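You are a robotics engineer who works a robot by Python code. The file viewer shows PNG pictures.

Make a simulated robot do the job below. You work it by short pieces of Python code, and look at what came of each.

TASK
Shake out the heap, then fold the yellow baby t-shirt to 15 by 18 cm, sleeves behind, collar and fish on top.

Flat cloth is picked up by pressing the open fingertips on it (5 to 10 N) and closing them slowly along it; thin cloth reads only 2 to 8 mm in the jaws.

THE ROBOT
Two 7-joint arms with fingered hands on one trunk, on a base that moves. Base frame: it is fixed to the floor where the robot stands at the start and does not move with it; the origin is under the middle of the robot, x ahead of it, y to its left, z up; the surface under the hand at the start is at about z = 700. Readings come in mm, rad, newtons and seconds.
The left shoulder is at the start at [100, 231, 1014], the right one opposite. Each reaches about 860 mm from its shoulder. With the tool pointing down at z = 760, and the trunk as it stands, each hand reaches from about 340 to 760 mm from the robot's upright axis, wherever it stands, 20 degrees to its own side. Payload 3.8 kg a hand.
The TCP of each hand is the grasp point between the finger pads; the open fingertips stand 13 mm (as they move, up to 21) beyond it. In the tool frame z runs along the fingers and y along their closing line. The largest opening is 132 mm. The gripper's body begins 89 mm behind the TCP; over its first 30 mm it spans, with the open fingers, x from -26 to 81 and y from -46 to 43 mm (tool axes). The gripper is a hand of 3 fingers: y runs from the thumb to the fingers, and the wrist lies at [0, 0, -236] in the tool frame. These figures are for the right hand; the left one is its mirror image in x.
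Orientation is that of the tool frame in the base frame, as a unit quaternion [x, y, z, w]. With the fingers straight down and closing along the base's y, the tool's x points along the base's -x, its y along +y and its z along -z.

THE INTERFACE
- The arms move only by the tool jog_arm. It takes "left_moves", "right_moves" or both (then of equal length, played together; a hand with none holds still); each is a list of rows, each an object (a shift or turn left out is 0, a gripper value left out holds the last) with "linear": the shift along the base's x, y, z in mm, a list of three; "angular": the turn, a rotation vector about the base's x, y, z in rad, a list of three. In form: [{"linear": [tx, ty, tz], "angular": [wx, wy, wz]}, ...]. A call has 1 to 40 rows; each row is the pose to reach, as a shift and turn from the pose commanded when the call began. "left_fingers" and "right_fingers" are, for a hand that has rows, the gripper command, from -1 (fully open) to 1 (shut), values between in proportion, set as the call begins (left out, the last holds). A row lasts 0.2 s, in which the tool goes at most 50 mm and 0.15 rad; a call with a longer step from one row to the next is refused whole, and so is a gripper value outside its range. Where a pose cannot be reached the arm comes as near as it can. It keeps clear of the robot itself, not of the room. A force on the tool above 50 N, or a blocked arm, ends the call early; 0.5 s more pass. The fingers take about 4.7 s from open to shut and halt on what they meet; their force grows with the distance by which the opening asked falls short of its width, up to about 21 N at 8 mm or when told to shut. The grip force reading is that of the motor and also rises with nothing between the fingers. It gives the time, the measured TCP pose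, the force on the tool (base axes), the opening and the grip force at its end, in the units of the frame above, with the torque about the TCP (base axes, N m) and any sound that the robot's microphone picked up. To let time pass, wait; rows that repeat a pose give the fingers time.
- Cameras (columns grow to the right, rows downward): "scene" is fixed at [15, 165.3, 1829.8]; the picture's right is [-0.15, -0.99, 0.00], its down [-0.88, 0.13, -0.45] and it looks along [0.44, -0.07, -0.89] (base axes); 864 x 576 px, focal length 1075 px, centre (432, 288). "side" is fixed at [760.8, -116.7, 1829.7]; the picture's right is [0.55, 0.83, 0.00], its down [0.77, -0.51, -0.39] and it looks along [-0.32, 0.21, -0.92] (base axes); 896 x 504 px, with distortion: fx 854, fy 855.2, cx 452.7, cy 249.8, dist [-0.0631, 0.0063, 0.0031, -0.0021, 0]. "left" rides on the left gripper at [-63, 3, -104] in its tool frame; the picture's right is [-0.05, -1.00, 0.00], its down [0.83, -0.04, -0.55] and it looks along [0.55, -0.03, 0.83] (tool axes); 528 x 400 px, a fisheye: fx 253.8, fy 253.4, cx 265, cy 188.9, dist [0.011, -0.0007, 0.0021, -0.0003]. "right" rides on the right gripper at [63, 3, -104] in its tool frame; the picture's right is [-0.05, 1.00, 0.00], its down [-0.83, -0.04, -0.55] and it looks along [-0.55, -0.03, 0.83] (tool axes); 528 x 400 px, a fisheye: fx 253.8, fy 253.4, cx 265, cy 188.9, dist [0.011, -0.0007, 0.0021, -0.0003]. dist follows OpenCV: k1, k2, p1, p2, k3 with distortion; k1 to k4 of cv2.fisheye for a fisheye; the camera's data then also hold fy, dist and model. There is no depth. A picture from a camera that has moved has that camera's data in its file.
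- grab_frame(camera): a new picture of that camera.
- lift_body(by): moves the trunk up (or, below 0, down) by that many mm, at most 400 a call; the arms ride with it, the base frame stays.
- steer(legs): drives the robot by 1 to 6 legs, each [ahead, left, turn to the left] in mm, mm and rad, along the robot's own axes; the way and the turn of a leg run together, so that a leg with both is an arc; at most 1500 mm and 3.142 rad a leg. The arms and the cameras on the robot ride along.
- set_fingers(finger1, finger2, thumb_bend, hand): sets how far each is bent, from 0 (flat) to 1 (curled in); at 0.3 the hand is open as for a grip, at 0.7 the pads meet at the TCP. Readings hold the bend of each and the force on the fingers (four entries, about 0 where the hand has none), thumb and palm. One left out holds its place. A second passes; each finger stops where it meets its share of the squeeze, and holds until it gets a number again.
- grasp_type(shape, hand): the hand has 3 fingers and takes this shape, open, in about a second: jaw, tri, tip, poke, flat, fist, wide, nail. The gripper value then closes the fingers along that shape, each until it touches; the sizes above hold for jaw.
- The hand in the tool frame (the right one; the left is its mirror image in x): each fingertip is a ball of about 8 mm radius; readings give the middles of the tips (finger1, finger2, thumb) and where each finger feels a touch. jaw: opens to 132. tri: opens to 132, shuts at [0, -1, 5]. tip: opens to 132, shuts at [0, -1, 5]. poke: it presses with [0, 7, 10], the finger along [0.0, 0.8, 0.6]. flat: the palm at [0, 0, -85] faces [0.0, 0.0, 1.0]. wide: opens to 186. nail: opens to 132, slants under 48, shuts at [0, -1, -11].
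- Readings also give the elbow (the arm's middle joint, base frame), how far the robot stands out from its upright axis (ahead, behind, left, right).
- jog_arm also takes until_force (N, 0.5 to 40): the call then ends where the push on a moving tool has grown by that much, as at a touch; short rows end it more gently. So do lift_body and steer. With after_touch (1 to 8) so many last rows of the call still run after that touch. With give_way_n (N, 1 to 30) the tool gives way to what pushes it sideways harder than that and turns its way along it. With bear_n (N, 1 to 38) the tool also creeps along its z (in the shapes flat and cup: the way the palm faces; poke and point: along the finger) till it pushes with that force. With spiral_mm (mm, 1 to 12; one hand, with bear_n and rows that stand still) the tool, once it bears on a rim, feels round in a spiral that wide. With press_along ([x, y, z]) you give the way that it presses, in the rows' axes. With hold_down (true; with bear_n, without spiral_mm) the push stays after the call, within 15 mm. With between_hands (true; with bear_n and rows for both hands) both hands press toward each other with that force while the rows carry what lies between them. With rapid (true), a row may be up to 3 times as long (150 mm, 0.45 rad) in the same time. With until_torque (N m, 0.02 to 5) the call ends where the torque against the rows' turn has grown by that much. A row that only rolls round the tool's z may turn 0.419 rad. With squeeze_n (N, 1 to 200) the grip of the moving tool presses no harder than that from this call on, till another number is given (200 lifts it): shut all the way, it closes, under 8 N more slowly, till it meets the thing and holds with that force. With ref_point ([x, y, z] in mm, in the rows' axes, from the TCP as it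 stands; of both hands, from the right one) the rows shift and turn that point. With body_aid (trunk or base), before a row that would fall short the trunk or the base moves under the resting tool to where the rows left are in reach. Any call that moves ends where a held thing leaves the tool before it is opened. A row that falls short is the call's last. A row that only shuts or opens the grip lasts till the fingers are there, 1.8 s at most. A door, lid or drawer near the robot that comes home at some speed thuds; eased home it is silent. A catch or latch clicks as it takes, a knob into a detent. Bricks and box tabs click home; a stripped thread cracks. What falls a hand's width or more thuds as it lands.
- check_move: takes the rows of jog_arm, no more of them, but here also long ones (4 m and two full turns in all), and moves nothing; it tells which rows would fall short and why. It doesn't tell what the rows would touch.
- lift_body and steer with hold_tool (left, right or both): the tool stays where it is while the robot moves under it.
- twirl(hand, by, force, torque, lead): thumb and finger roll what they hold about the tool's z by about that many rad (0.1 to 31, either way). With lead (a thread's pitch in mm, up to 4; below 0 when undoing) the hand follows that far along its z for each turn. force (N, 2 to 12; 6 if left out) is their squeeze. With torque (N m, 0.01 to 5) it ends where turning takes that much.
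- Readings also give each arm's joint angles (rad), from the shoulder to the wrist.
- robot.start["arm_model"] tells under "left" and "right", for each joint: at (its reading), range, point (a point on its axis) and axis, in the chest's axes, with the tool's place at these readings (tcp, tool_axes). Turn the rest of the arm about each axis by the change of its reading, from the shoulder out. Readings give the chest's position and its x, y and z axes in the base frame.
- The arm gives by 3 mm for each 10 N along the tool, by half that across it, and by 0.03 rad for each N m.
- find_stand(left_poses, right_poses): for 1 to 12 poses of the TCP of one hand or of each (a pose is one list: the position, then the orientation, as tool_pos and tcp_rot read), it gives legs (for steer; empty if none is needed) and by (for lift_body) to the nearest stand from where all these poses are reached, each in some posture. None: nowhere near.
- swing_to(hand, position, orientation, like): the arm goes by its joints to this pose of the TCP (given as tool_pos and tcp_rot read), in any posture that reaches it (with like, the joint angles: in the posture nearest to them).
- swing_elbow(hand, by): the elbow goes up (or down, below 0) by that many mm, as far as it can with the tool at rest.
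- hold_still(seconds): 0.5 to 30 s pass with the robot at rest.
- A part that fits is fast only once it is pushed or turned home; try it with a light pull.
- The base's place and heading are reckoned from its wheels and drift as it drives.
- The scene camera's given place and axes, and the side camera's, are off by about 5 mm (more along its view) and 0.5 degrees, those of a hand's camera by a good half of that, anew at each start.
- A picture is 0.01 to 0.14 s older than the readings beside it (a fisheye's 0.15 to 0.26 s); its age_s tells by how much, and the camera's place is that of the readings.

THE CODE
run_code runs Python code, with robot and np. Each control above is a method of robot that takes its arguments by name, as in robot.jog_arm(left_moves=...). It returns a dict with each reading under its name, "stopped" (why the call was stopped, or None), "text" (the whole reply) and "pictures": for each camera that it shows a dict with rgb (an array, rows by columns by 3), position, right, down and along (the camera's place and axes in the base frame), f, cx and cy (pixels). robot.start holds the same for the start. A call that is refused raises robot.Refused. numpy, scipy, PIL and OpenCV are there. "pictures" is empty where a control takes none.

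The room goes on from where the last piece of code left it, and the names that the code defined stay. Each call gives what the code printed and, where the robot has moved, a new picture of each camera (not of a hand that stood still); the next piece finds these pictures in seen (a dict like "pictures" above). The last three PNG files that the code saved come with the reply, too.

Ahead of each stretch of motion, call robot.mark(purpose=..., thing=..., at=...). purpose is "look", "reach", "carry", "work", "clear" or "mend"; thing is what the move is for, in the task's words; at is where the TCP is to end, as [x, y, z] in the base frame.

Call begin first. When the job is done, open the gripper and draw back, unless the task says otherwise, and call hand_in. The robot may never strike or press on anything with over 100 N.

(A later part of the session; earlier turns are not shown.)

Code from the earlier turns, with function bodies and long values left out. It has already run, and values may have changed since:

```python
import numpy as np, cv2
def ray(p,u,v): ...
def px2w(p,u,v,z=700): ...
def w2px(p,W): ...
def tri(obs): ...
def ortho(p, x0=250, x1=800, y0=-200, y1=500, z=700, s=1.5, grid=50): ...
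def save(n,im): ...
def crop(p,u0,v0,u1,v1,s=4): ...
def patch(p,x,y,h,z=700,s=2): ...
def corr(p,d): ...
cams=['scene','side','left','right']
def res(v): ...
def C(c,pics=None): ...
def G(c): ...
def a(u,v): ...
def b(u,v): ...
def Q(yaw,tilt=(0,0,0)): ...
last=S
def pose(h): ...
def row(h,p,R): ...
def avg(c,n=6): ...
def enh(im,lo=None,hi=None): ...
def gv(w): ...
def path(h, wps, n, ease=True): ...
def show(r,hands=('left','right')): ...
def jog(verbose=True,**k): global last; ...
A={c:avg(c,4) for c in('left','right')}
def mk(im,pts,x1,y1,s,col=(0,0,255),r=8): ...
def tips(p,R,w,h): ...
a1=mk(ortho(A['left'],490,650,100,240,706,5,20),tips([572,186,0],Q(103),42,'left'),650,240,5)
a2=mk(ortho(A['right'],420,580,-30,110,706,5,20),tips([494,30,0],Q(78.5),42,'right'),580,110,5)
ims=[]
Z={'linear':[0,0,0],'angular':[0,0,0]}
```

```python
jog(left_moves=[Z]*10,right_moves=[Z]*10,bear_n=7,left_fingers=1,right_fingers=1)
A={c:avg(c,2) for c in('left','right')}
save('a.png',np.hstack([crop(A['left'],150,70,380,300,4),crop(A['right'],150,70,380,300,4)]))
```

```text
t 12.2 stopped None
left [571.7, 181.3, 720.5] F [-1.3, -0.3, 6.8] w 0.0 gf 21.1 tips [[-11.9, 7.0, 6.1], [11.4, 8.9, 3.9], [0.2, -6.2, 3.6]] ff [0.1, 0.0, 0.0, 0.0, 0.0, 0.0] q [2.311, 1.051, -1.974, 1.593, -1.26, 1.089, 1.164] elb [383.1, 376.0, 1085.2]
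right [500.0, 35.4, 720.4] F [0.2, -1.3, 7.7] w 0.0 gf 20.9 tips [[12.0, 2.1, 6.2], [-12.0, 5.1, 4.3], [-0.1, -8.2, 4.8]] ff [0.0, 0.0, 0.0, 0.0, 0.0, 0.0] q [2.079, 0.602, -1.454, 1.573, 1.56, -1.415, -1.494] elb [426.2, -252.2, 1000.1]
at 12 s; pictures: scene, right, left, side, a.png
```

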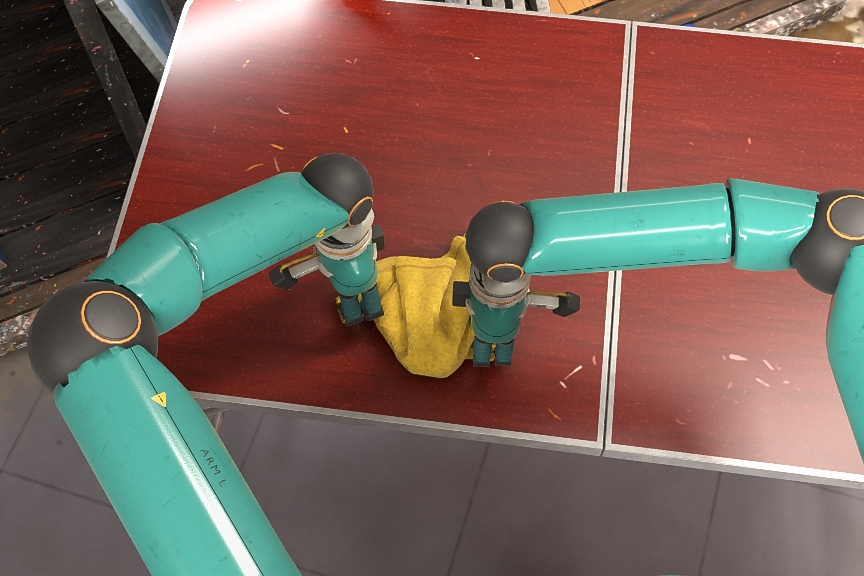

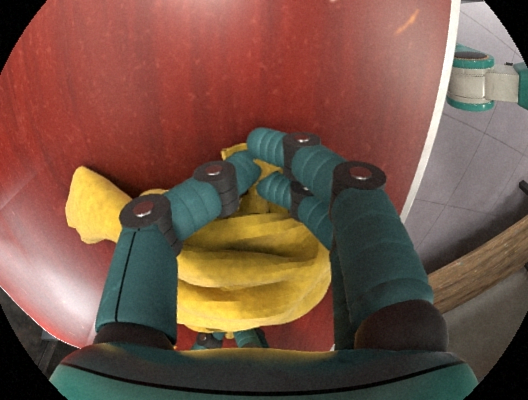

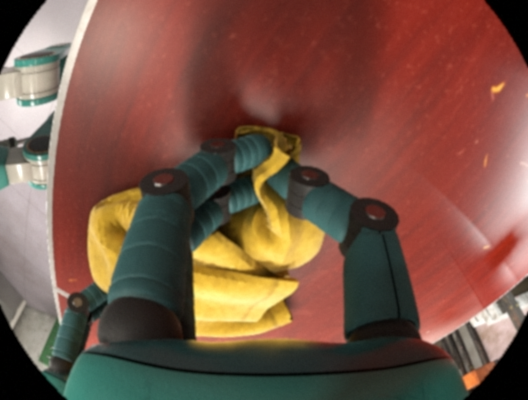

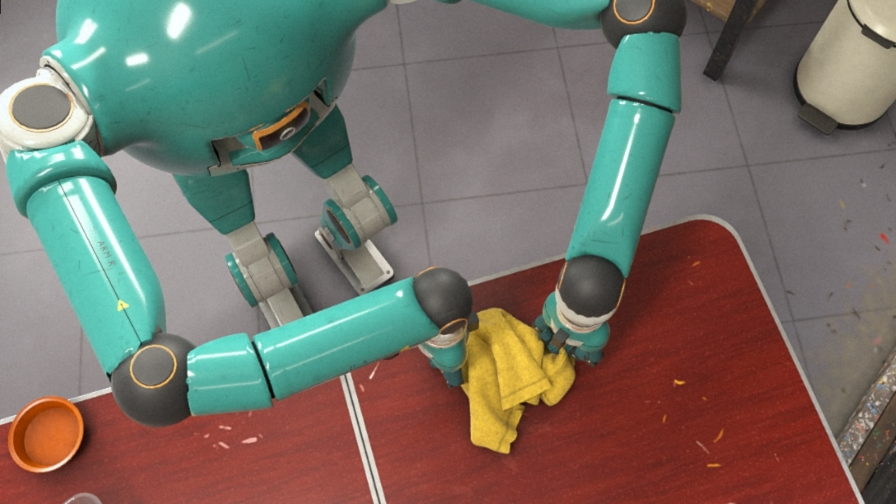

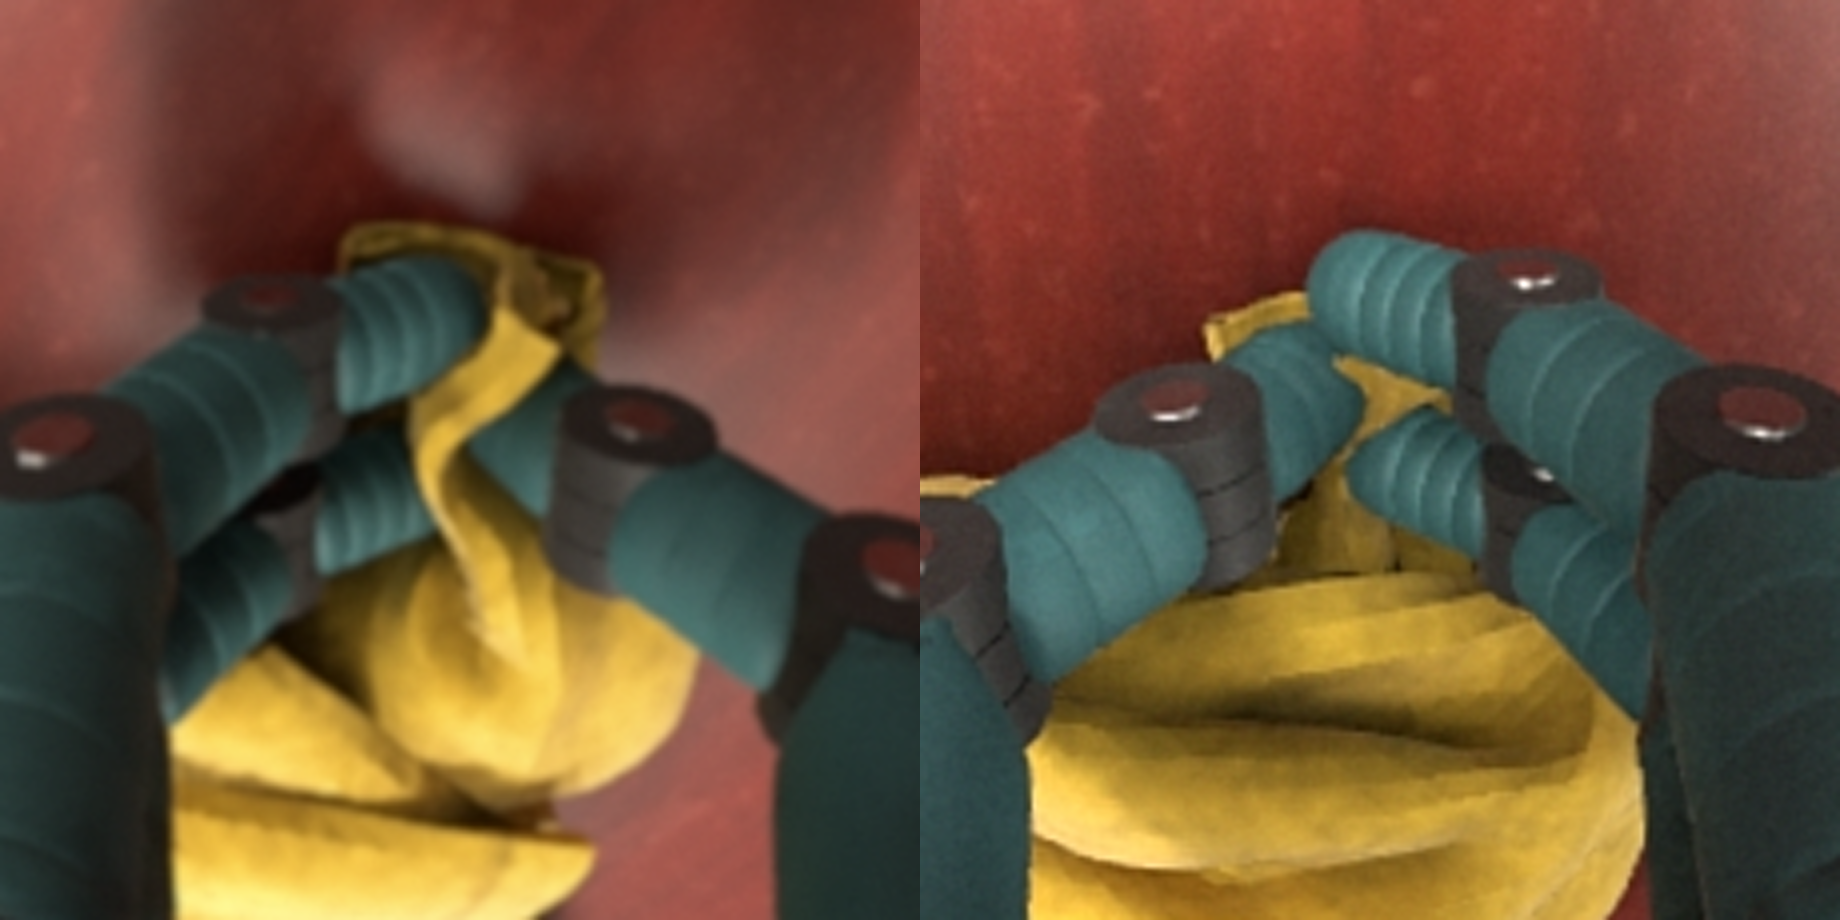

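```python
robot.mark(purpose='work',thing='lift the yellow t-shirt by its sleeves to shake it out',at=[560,215,1040])
L=path('left',[([571,186,770],None),([560,215,1040],Q(90))],16);Rr=path('right',[([503,28,770],None),([560,-65,1040],Q(90))],16)
print(robot.check_move(left_moves=L,right_moves=Rr)['text'])
jog(left_moves=L,right_moves=Rr)
```

```text
every row is in reach
left fingertips at the last pose, as now bent (base frame): [[553.0, 228.0, 1029.0], [551.0, 204.0, 1031.0], [567.0, 216.0, 1031.0]]
right fingertips at the last pose, as now bent (base frame): [[558.0, -77.0, 1031.0], [555.0, -53.0, 1031.0], [568.0, -65.0, 1032.0]]
t 15.9 stopped None
left [559.8, 216.4, 1035.7] F [-0.2, 0.1, -0.3] w 0.0 gf 21.6 tips [[-11.9, 7.0, 6.1], [12.0, 7.3, 2.5], [-0.6, -6.3, 4.2]] ff [0.0, 0.0, 0.0, 0.0, 0.0, 0.0] q [2.756, 1.152, -1.77, 1.312, -1.033, 1.794, 0.712] elb [325.0, 381.0, 1193.0]
right [559.5, -65.2, 1036.5] F [0.0, 0.3, -0.1] w 0.0 gf 20.2 tips [[12.0, 2.1, 6.2], [-12.3, 3.8, 5.0], [-0.1, -8.2, 4.8]] ff [0.0, 0.0, 0.0, 0.0, 0.0, 0.1] q [2.576, 0.787, -1.365, 1.126, 1.955, -1.922, -2.159] elb [383.0, -275.9, 1165.1]
at 16 s; pictures: scene, right, left, side
```

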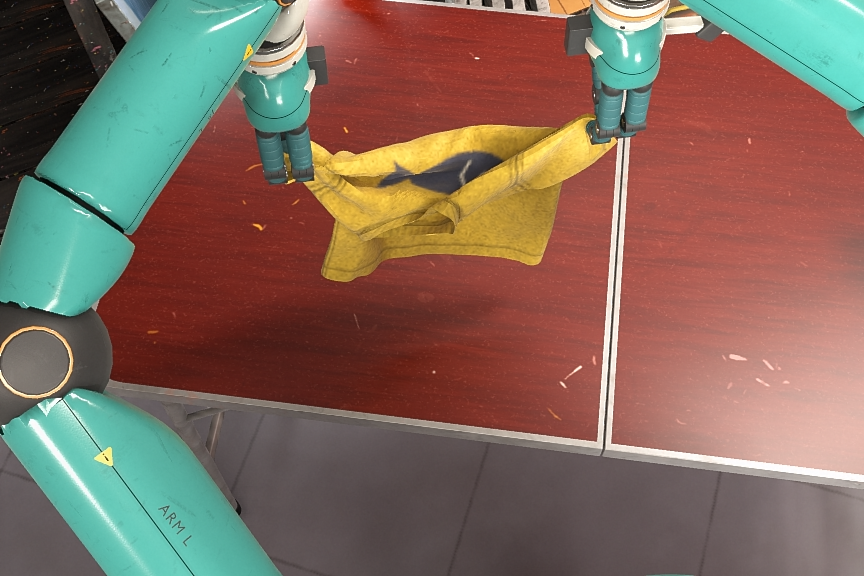

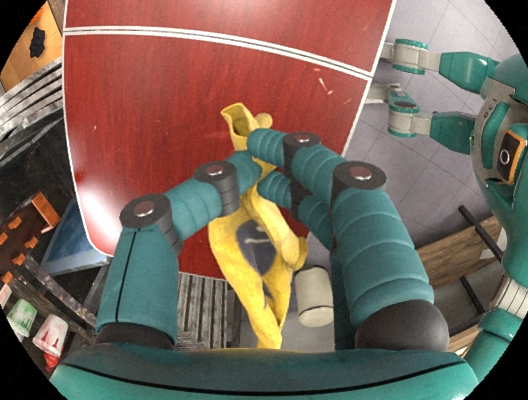

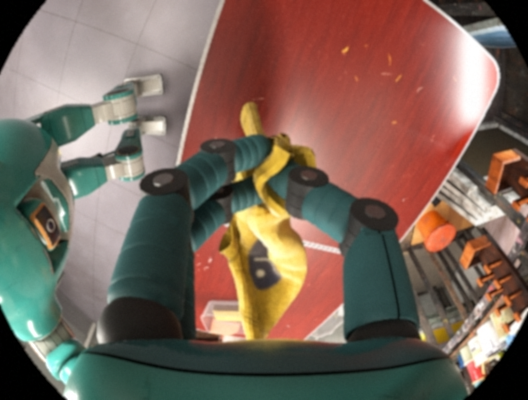

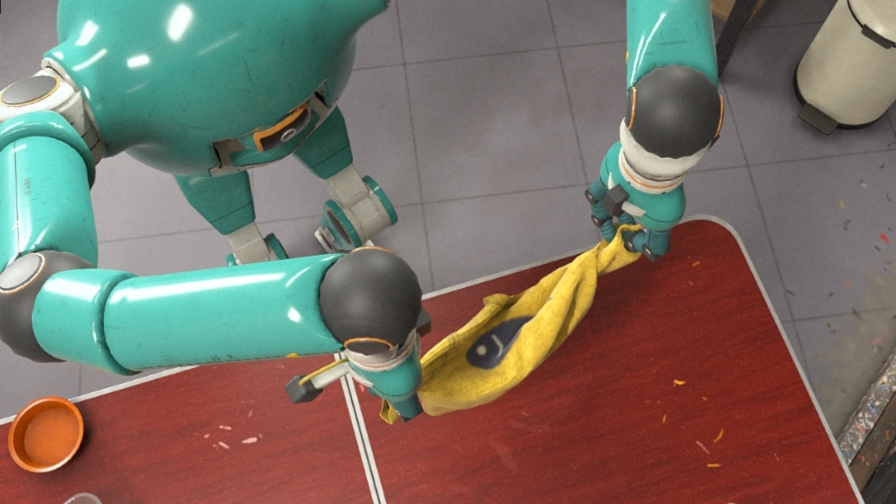

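```python
A={c:avg(c,4) for c in cams}
save('a.png',crop(A['scene'],260,90,660,300,4))
save('b.png',crop(A['side'],360,200,680,440,4))
save('c.png',np.hstack([crop(A['left'],180,85,360,350,4),crop(A['right'],170,85,350,350,4)]))
```

```text
at 18 s; pictures: a.png, b.png, c.png
```

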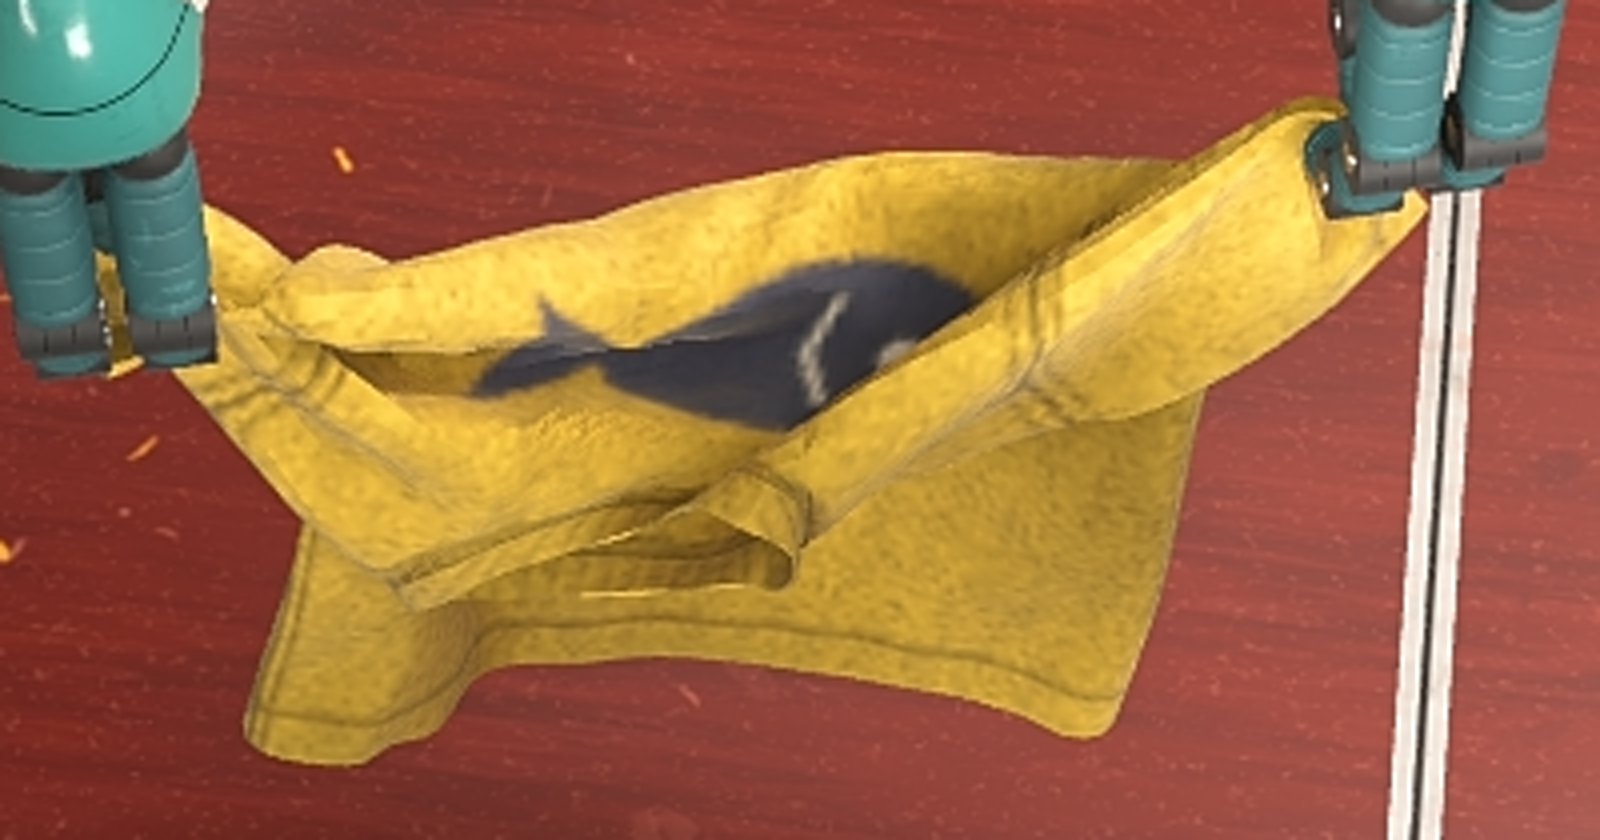

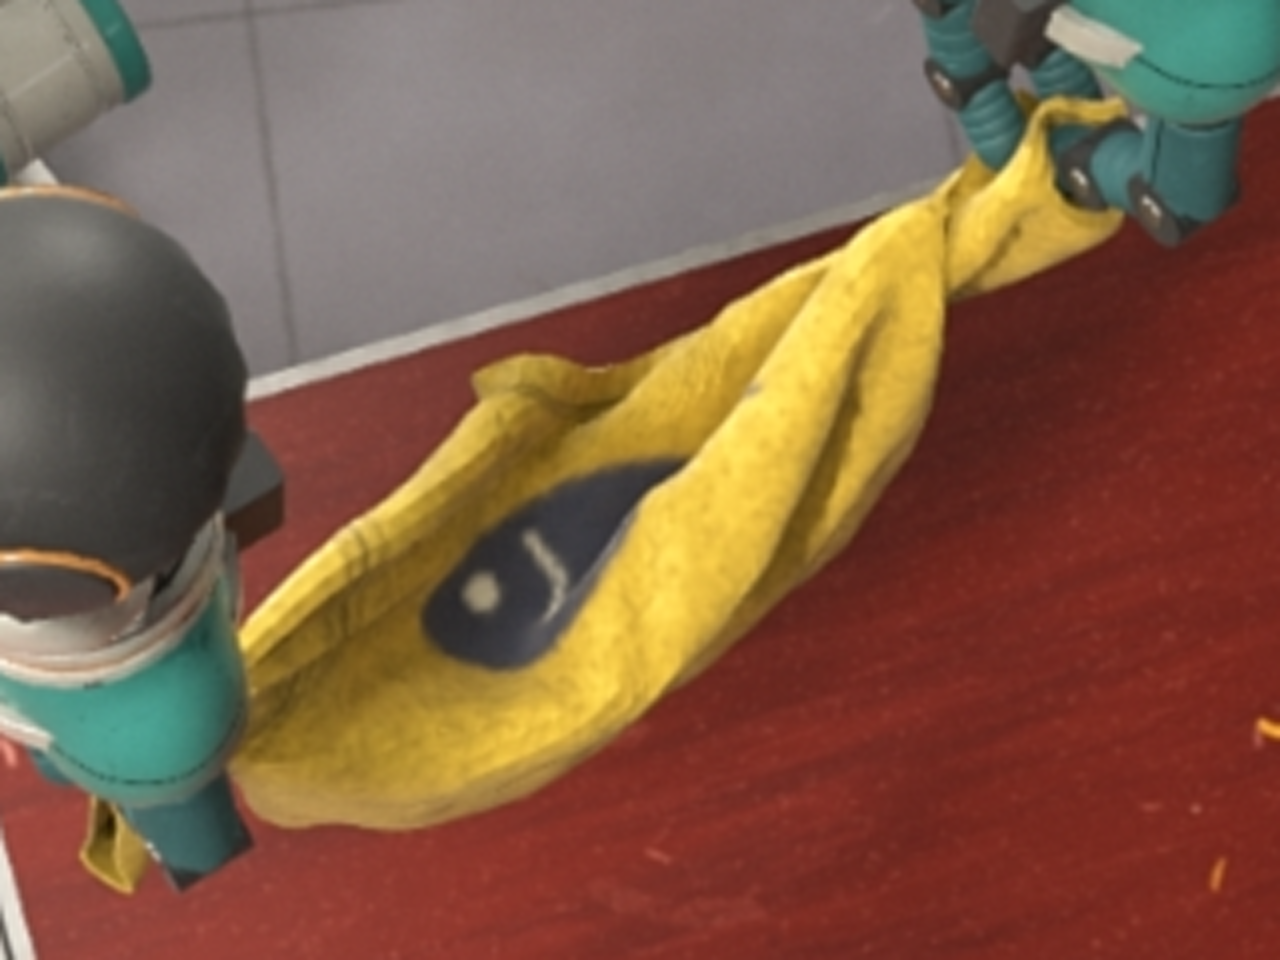

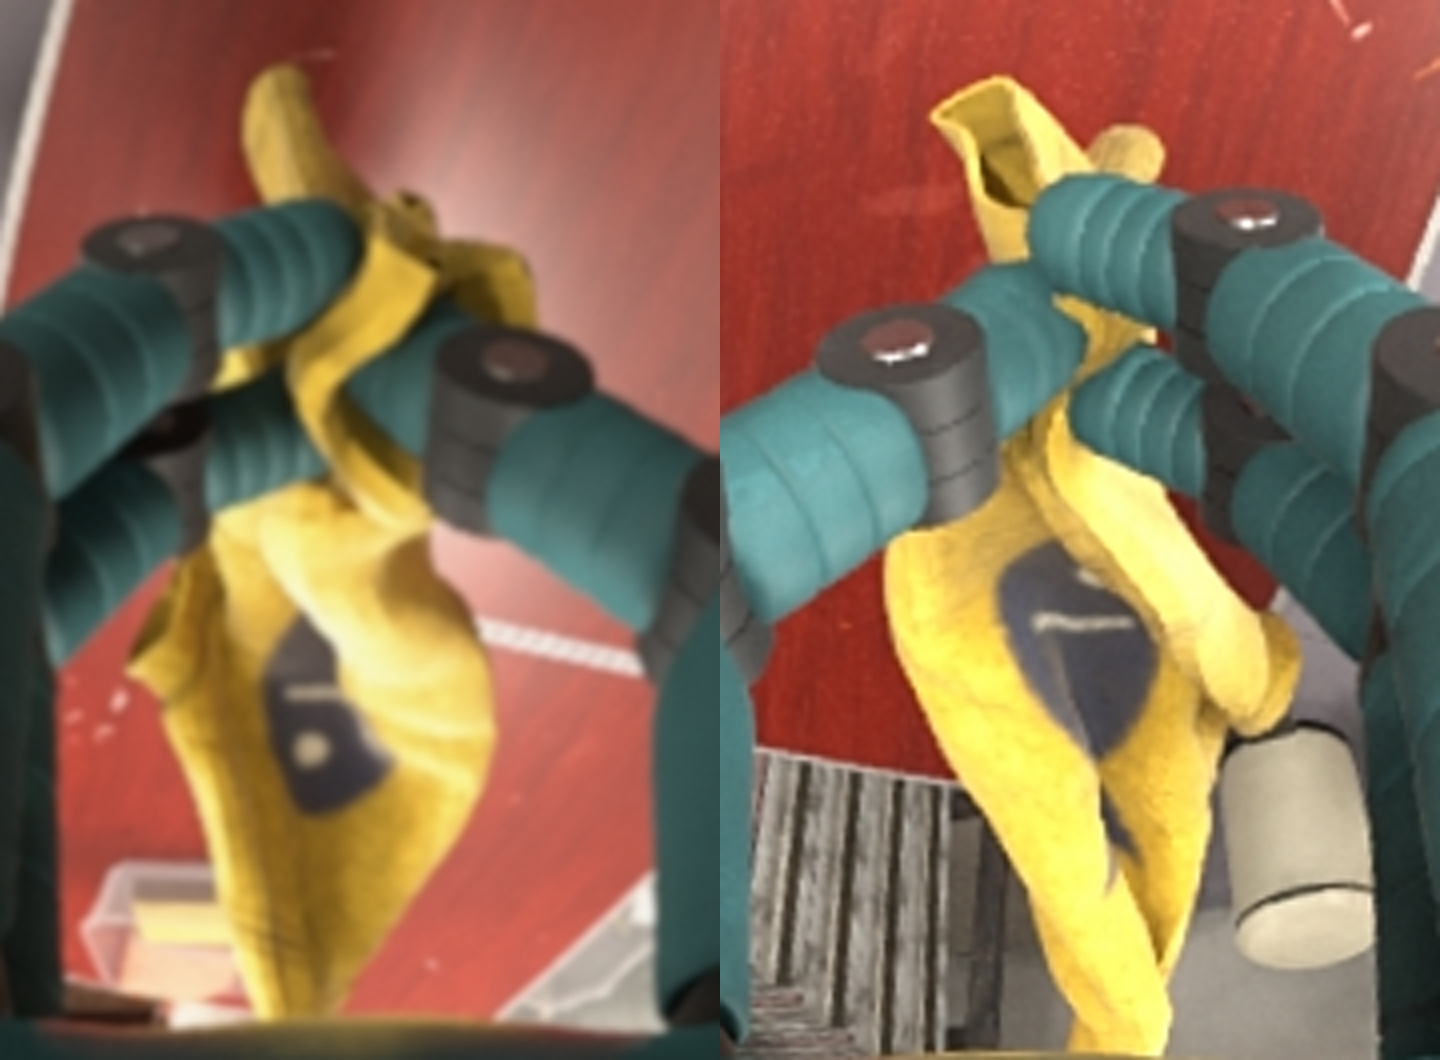

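```python
def a(u,v): return (A['scene'],260+u/4-.375,90+v/4-.375)
def b(u,v): return (A['side'],360+u/4-.375,200+v/4-.375)
def l(u,v): return (A['left'],180+u/4-.375,85+v/4-.375)
def r_(u,v): return (A['right'],170+(u-720)/4-.375,85+v/4-.375)
for n,o in dict(hemL=[a(255,745),l(275,72)],hemR=[a(1100,730),r_(1140,135)],eye=[a(897,352),b(480,592)],gill_top=[a(843,295),b(555,615)],gill_bot=[a(822,402),b(528,535)],armholeR=[a(1045,262),b(365,520)],collarR=[a(790,580),b(478,378)],tail=[a(541,297),b(755,387)]).items():
    X,e=tri(o);print(n,X.round(1),e)
```

```text
hemL [540.5 204.8 838.9] [array([ 1.3, -1. ]), array([-0.6, -1.3])]
hemR [544.5 -17.9 778.3] [array([-3.2, -2.3]), array([ 1.8, -2.3])]
eye [560.1  38.9 954.7] [array([0.2, 0.1]), array([ 0.2, -0.1])]
gill_top [576.6  50.4 957.6] [array([-0.9, -0.2]), array([-0.8,  0.2])]
gill_bot [552.7  58.9 949.3] [array([-0.5, -0.1]), array([-0.5,  0.1])]
armholeR [ 541.9   12.6 1015. ] [array([-1.9, -0.4]), array([-1.7,  0.4])]
collarR [507.3  73.7 946.3] [array([-0.3, -0.1]), array([-0.3,  0.1])]
tail [563.  122.7 993.5] [array([0.4, 0.1]), array([ 0.3, -0.1])]
at 18 s; pictures: none, as the robot has not moved
```

```python
robot.mark(purpose='work',thing='shake out the yellow t-shirt',at=[560,230,1036])
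def rw(x,y,z): return {'linear':[float(x),float(y),float(z)],'angular':[0,0,0]}
seq=[(0,6,0),(0,13,0),(0,16,0)]+[(-35,16,-50),(-35,16,-50),(10,16,0),(10,16,0)]*3+[(0,16,0)]*2
L=[rw(x,y,z) for x,y,z in seq];Rr=[rw(x,-y,z) for x,y,z in seq]
print(robot.check_move(left_moves=L,right_moves=Rr)['text'])
jog(left_moves=L,right_moves=Rr,rapid=True)
A={c:avg(c,3) for c in cams}
save('a.png',crop(A['scene'],240,70,680,320,3))
save('b.png',crop(A['side'],340,190,700,450,3))
save('c.png',np.hstack([crop(A['left'],180,85,360,350,4),crop(A['right'],170,85,350,350,4)]))
```

```text
every row is in reach
left fingertips at the last pose, as now bent (base frame): [[553.0, 244.0, 1030.0], [553.0, 220.0, 1032.0], [566.0, 232.0, 1031.0]]
right fingertips at the last pose, as now bent (base frame): [[558.0, -93.0, 1031.0], [556.0, -69.0, 1031.0], [568.0, -81.0, 1032.0]]
t 21.7 stopped None
left [560.1, 232.1, 1035.5] F [-0.1, 0.2, -0.3] w 0.0 gf 20.9 tips [[-11.6, 6.4, 4.9], [12.0, 7.3, 2.5], [-0.6, -6.3, 4.2]] ff [0.1, 0.0, 0.1, 0.1, 0.0, 0.1] q [2.717, 1.187, -1.707, 1.311, -1.072, 1.829, 0.695] elb [323.9, 392.2, 1182.8]
right [560.5, -81.8, 1036.3] F [0.2, 0.2, 0.2] w 0.0 gf 21.1 tips [[12.0, 2.1, 6.2], [-12.3, 3.8, 5.0], [-0.1, -8.2, 4.8]] ff [0.1, 0.1, 0.0, 0.0, 0.0, 0.0] q [2.56, 0.836, -1.344, 1.164, 1.944, -1.925, -2.175] elb [382.0, -292.0, 1161.1]
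at 24 s; pictures: scene, right, left, side, a.png, b.png, c.png
```

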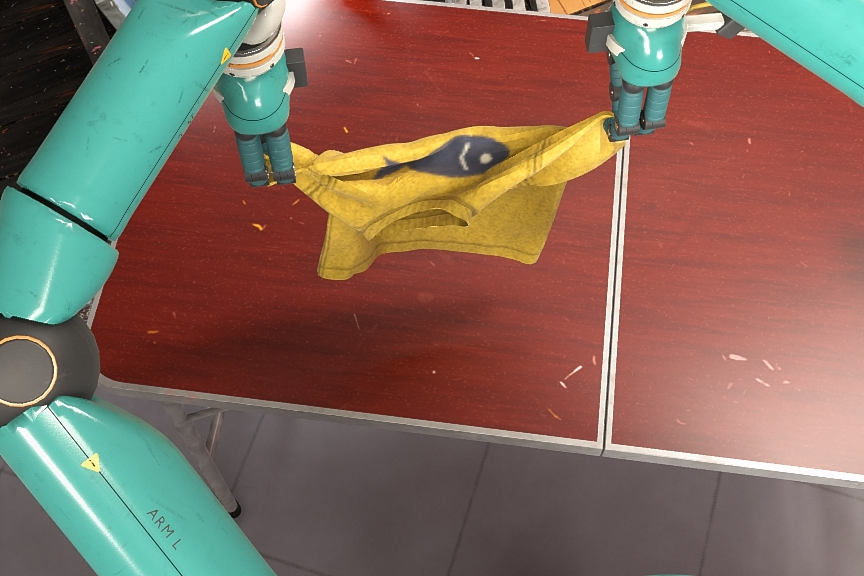

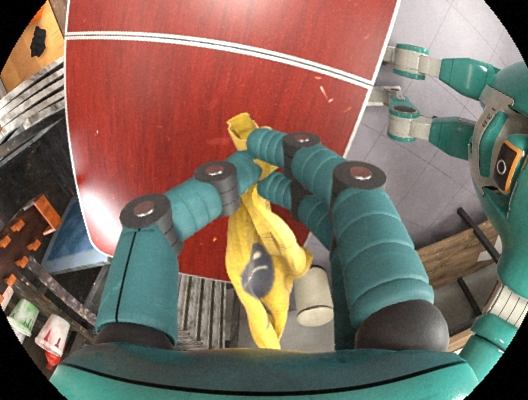

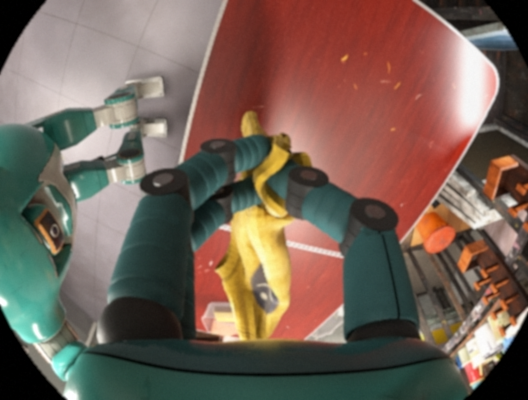

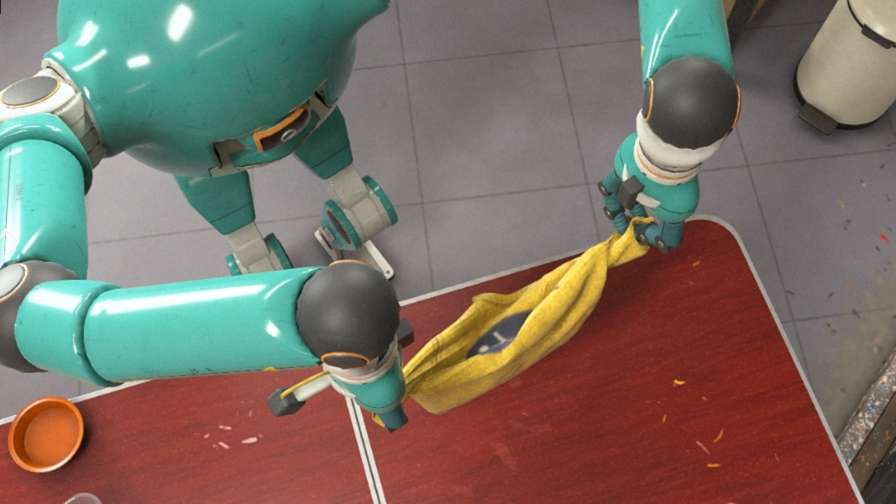

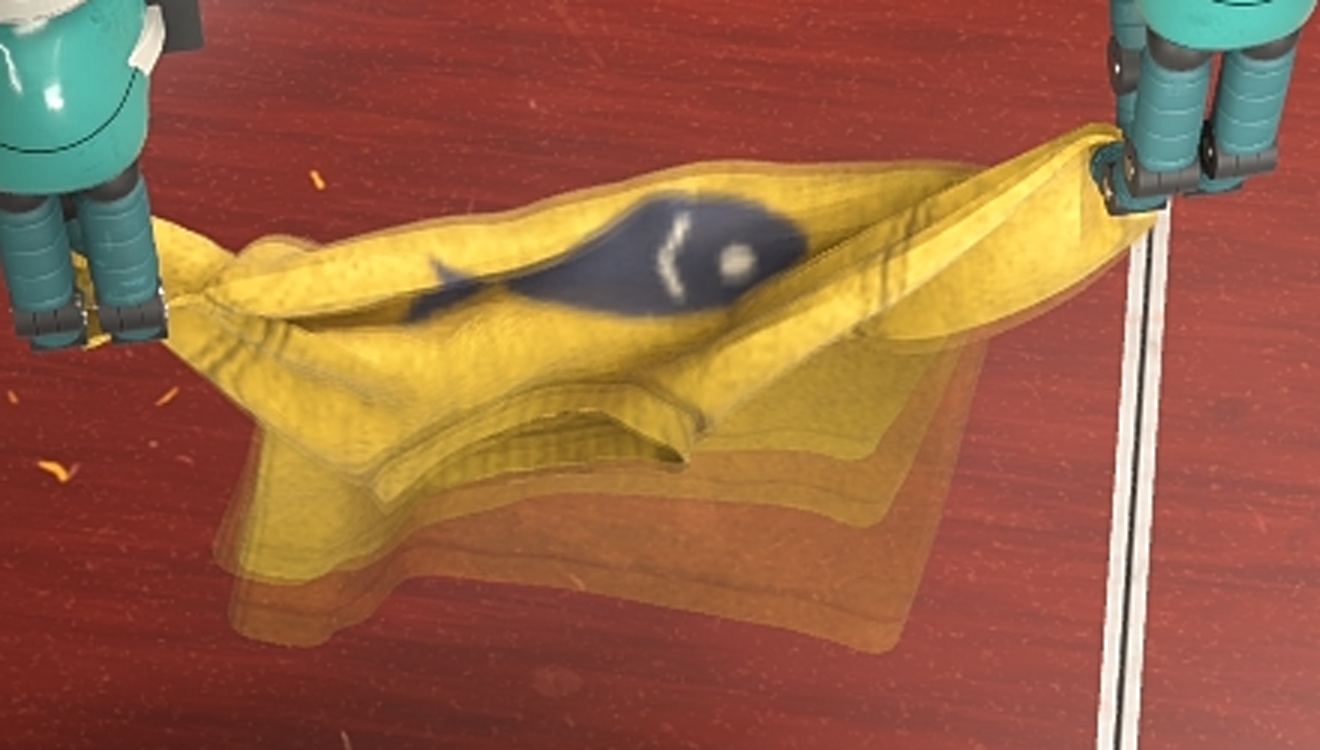

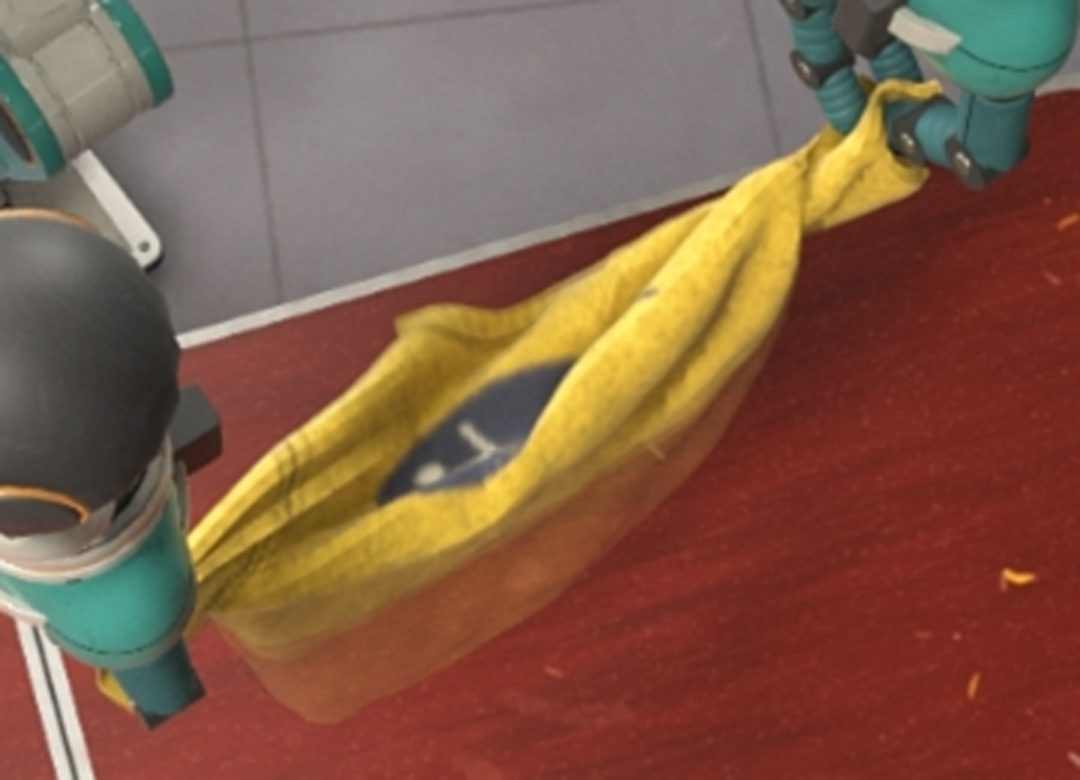

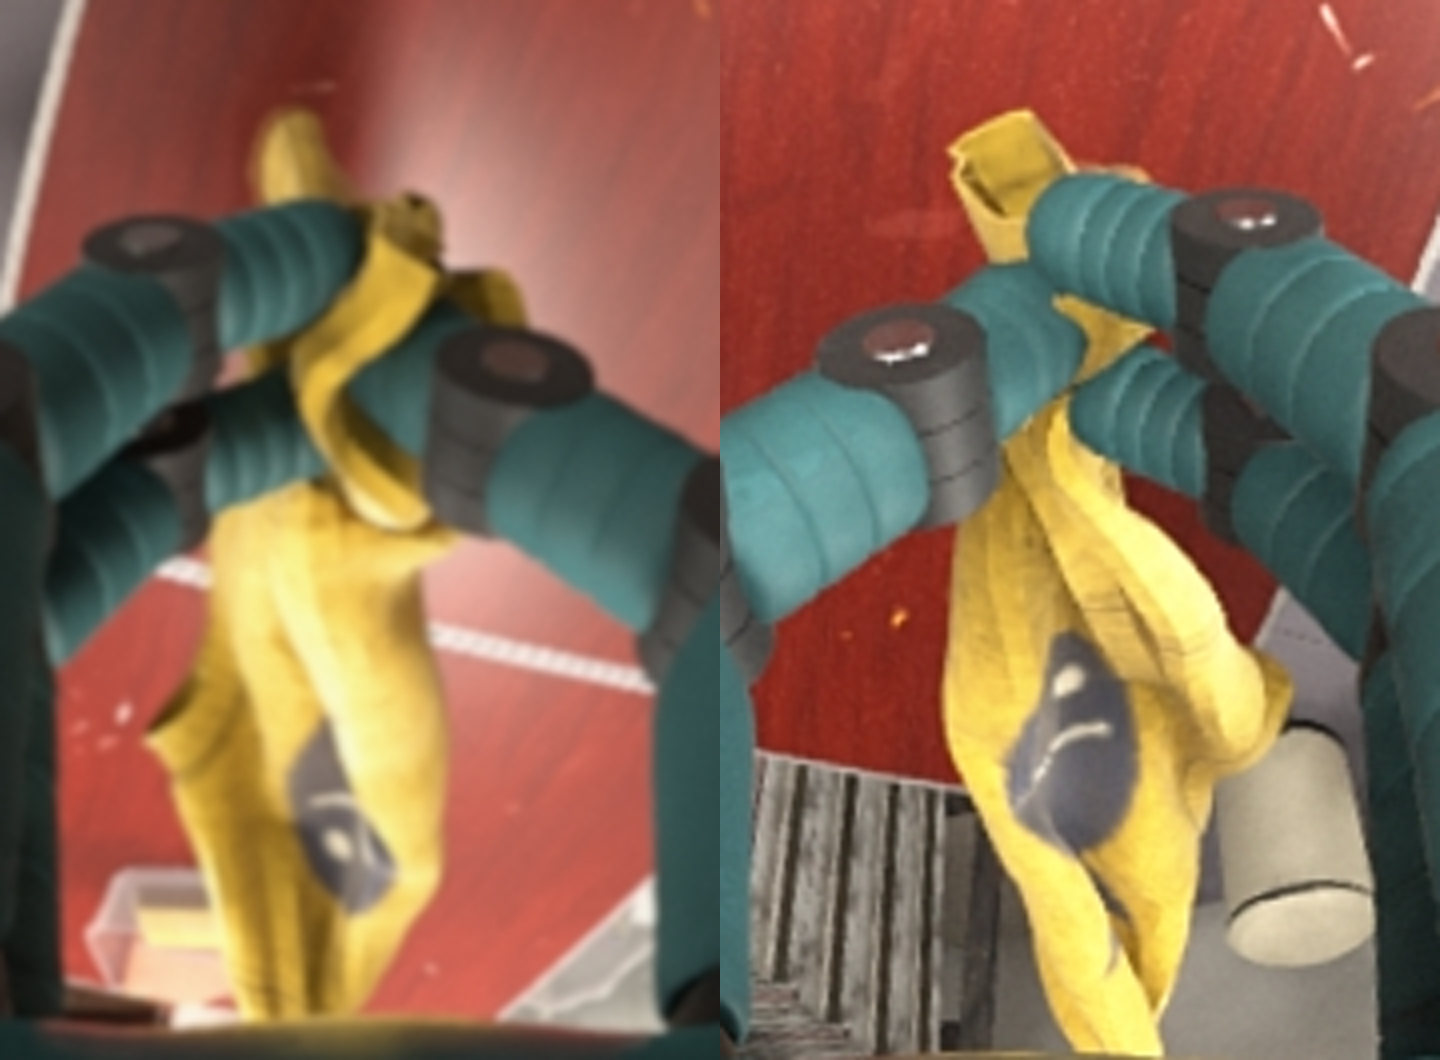

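```python
def chk(Lp=None,Rp=None):
    k={}
    if Lp: k['left_moves']=[row('left',p,Q(y)) for p,y in Lp]
    if Rp: k['right_moves']=[row('right',p,Q(y)) for p,y in Rp]
    t=robot.check_move(**k)['text'];print('\n'.join(x for x in t.split('\n') if 'fingertips' not in x))
for X in(660,690,720):
    print(X);chk([([X,232,980],90),([X,232,930],90),([540,232,790],90)],[([X,-82,980],90),([X,-82,930],90),([540,-82,790],90)])
for X in(720,740,760,780):
    print(X);chk([([X-100,170,850],90),([X,170,725],90)],[([X-100,-50,850],90),([X,-50,725],90)])
```

```text
660
every row is in reach
690
right hand would fall short: row 1, 2 (row 1: the arm is stretched; short by 27.0 mm and 0.0 rad; another posture of the arm reaches the last pose; with body_aid the robot looks for a place from which the rows are in reach)
720
left hand would fall short: row 1, 2 (row 1: the arm is stretched; short by 36.0 mm and 0.0 rad; another posture of the arm reaches the last pose; with body_aid the robot looks for a place from which the rows are in reach)
right hand would fall short: row 1, 2 (row 1: the arm is stretched; short by 62.0 mm and 0.0 rad; another posture of the arm reaches the last pose; with body_aid the robot looks for a place from which the rows are in reach)
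720
right hand would fall short: row 2 (row 2: the arm is stretched; short by 34.0 mm and 0.0 rad; the last pose is in reach with the trunk moved by -150.0 mm; with body_aid the robot looks for a place from which the rows are in reach)
740
left hand would fall short: row 2 (row 2: the arm is stretched; short by 27.0 mm and 0.0 rad; the last pose is in reach with the trunk moved by -100.0 mm; with body_aid the robot looks for a place from which the rows are in reach)
right hand would fall short: row 2 (row 2: the arm is stretched; short by 66.0 mm and 0.0 rad; no clear posture reaches the last pose from here; it does with the base 100.0 mm ahead and 0.0 to the left; it does with the tool turned by [0.0, -0.524, 0.0] rad about the base axes; with body_aid the robot looks for a place from which the rows are in reach)
760
left hand would fall short: row 2 (row 2: the arm is stretched; short by 58.0 mm and 0.0 rad; no clear posture reaches the last pose from here; it does with the base 100.0 mm ahead and 0.0 to the left; it does with the tool turned by [0.0, -0.524, 0.0] rad about the base axes; with body_aid the robot looks for a place from which the rows are in reach)
right hand would fall short: row 2 (row 2: the arm is stretched; short by 99.0 mm and 0.0 rad; no clear posture reaches the last pose from here; it does with the base 100.0 mm ahead and 0.0 to the left and the trunk moved by -150.0; it does with the tool turned by [0.0, -0.524, 0.0] rad about the base axes; with body_aid the robot looks for a place from which the rows are in reach)
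780
left hand would fall short: row 2 (row 2: the arm is stretched; short by 91.0 mm and 0.0 rad; no clear posture reaches the last pose from here; it does with the base 100.0 mm ahead and 0.0 to the left and the trunk moved by -150.0; it does with the tool turned by [0.0, -0.524, 0.0] rad about the base axes; with body_aid the robot looks for a place from which the rows are in reach)
right hand would fall short: row 2 (row 2: the arm is stretched; short by 136.0 mm and 0.0 rad; no clear posture reaches the last pose from here; it does with the base 200.0 mm ahead and 0.0 to the left; with body_aid the robot looks for a place from which the rows are in reach)
at 25 s; pictures: scene, side
```

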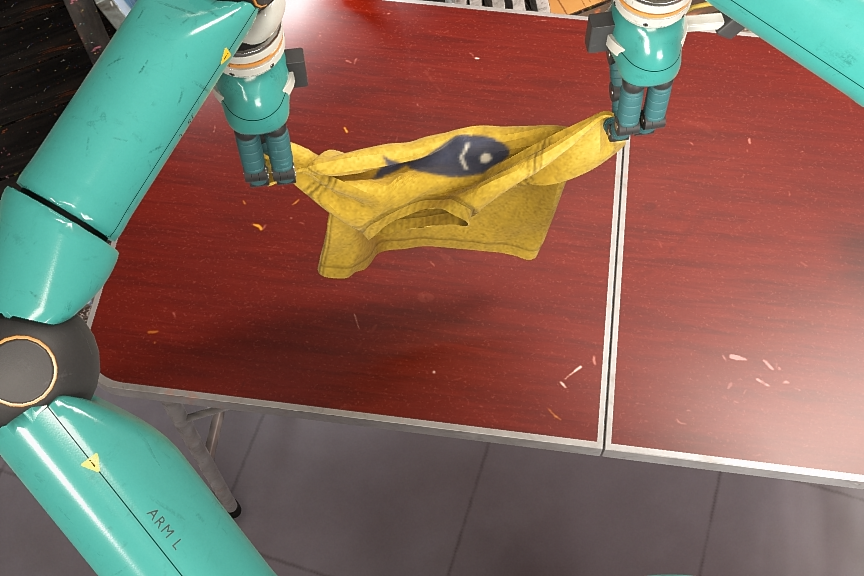

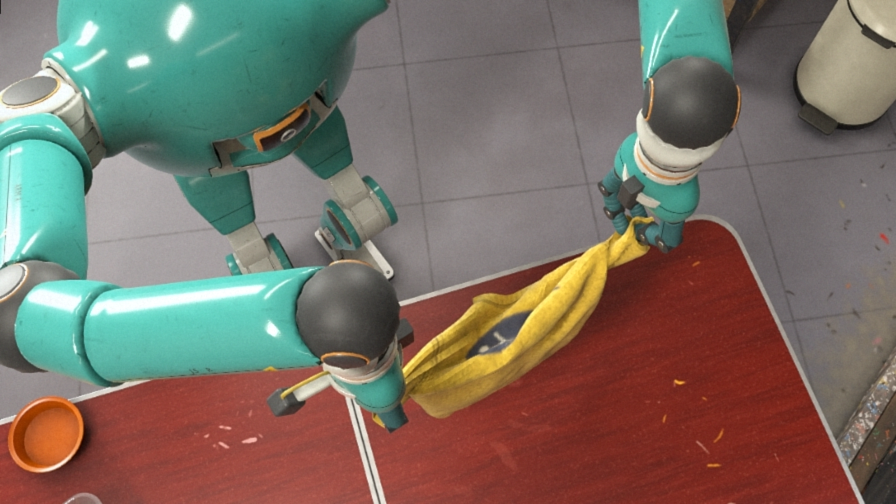

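```python
A={c:G(c) for c in cams}
save('a.png',crop(A['side'],150,50,450,350,3))
save('b.png',np.hstack([crop(A['left'],0,50,200,320,4),crop(A['right'],340,20,528,290,4)]))
print(tri([(A['side'],289,134),(A['right'],506,157),(A['left'],50,228)]))
print(px2w(A['side'],[392,362,335],[272,293,325],60))
for c in ('scene',):
    print(px2w(A[c],[110,350,600,860],[388,418,450,485],701))
```

```text
(array([159.47791248,   1.92185072, 870.38712144]), [array([-6.7, -1. ]), array([-1.3,  4.6]), array([ 2.3, -0.7])])
[[103.91848905 135.90349983  60.        ]
 [109.37518709  54.52120618  60.        ]
 [140.03823362 -32.61509587  60.        ]]
[[ 508.00095187  462.7620397   701.        ]
 [ 432.362692    201.16058449  701.        ]
 [ 355.02508916  -63.26388733  701.        ]
 [ 275.2188918  -329.31366298  701.        ]]
at 25 s; pictures: a.png, b.png
```

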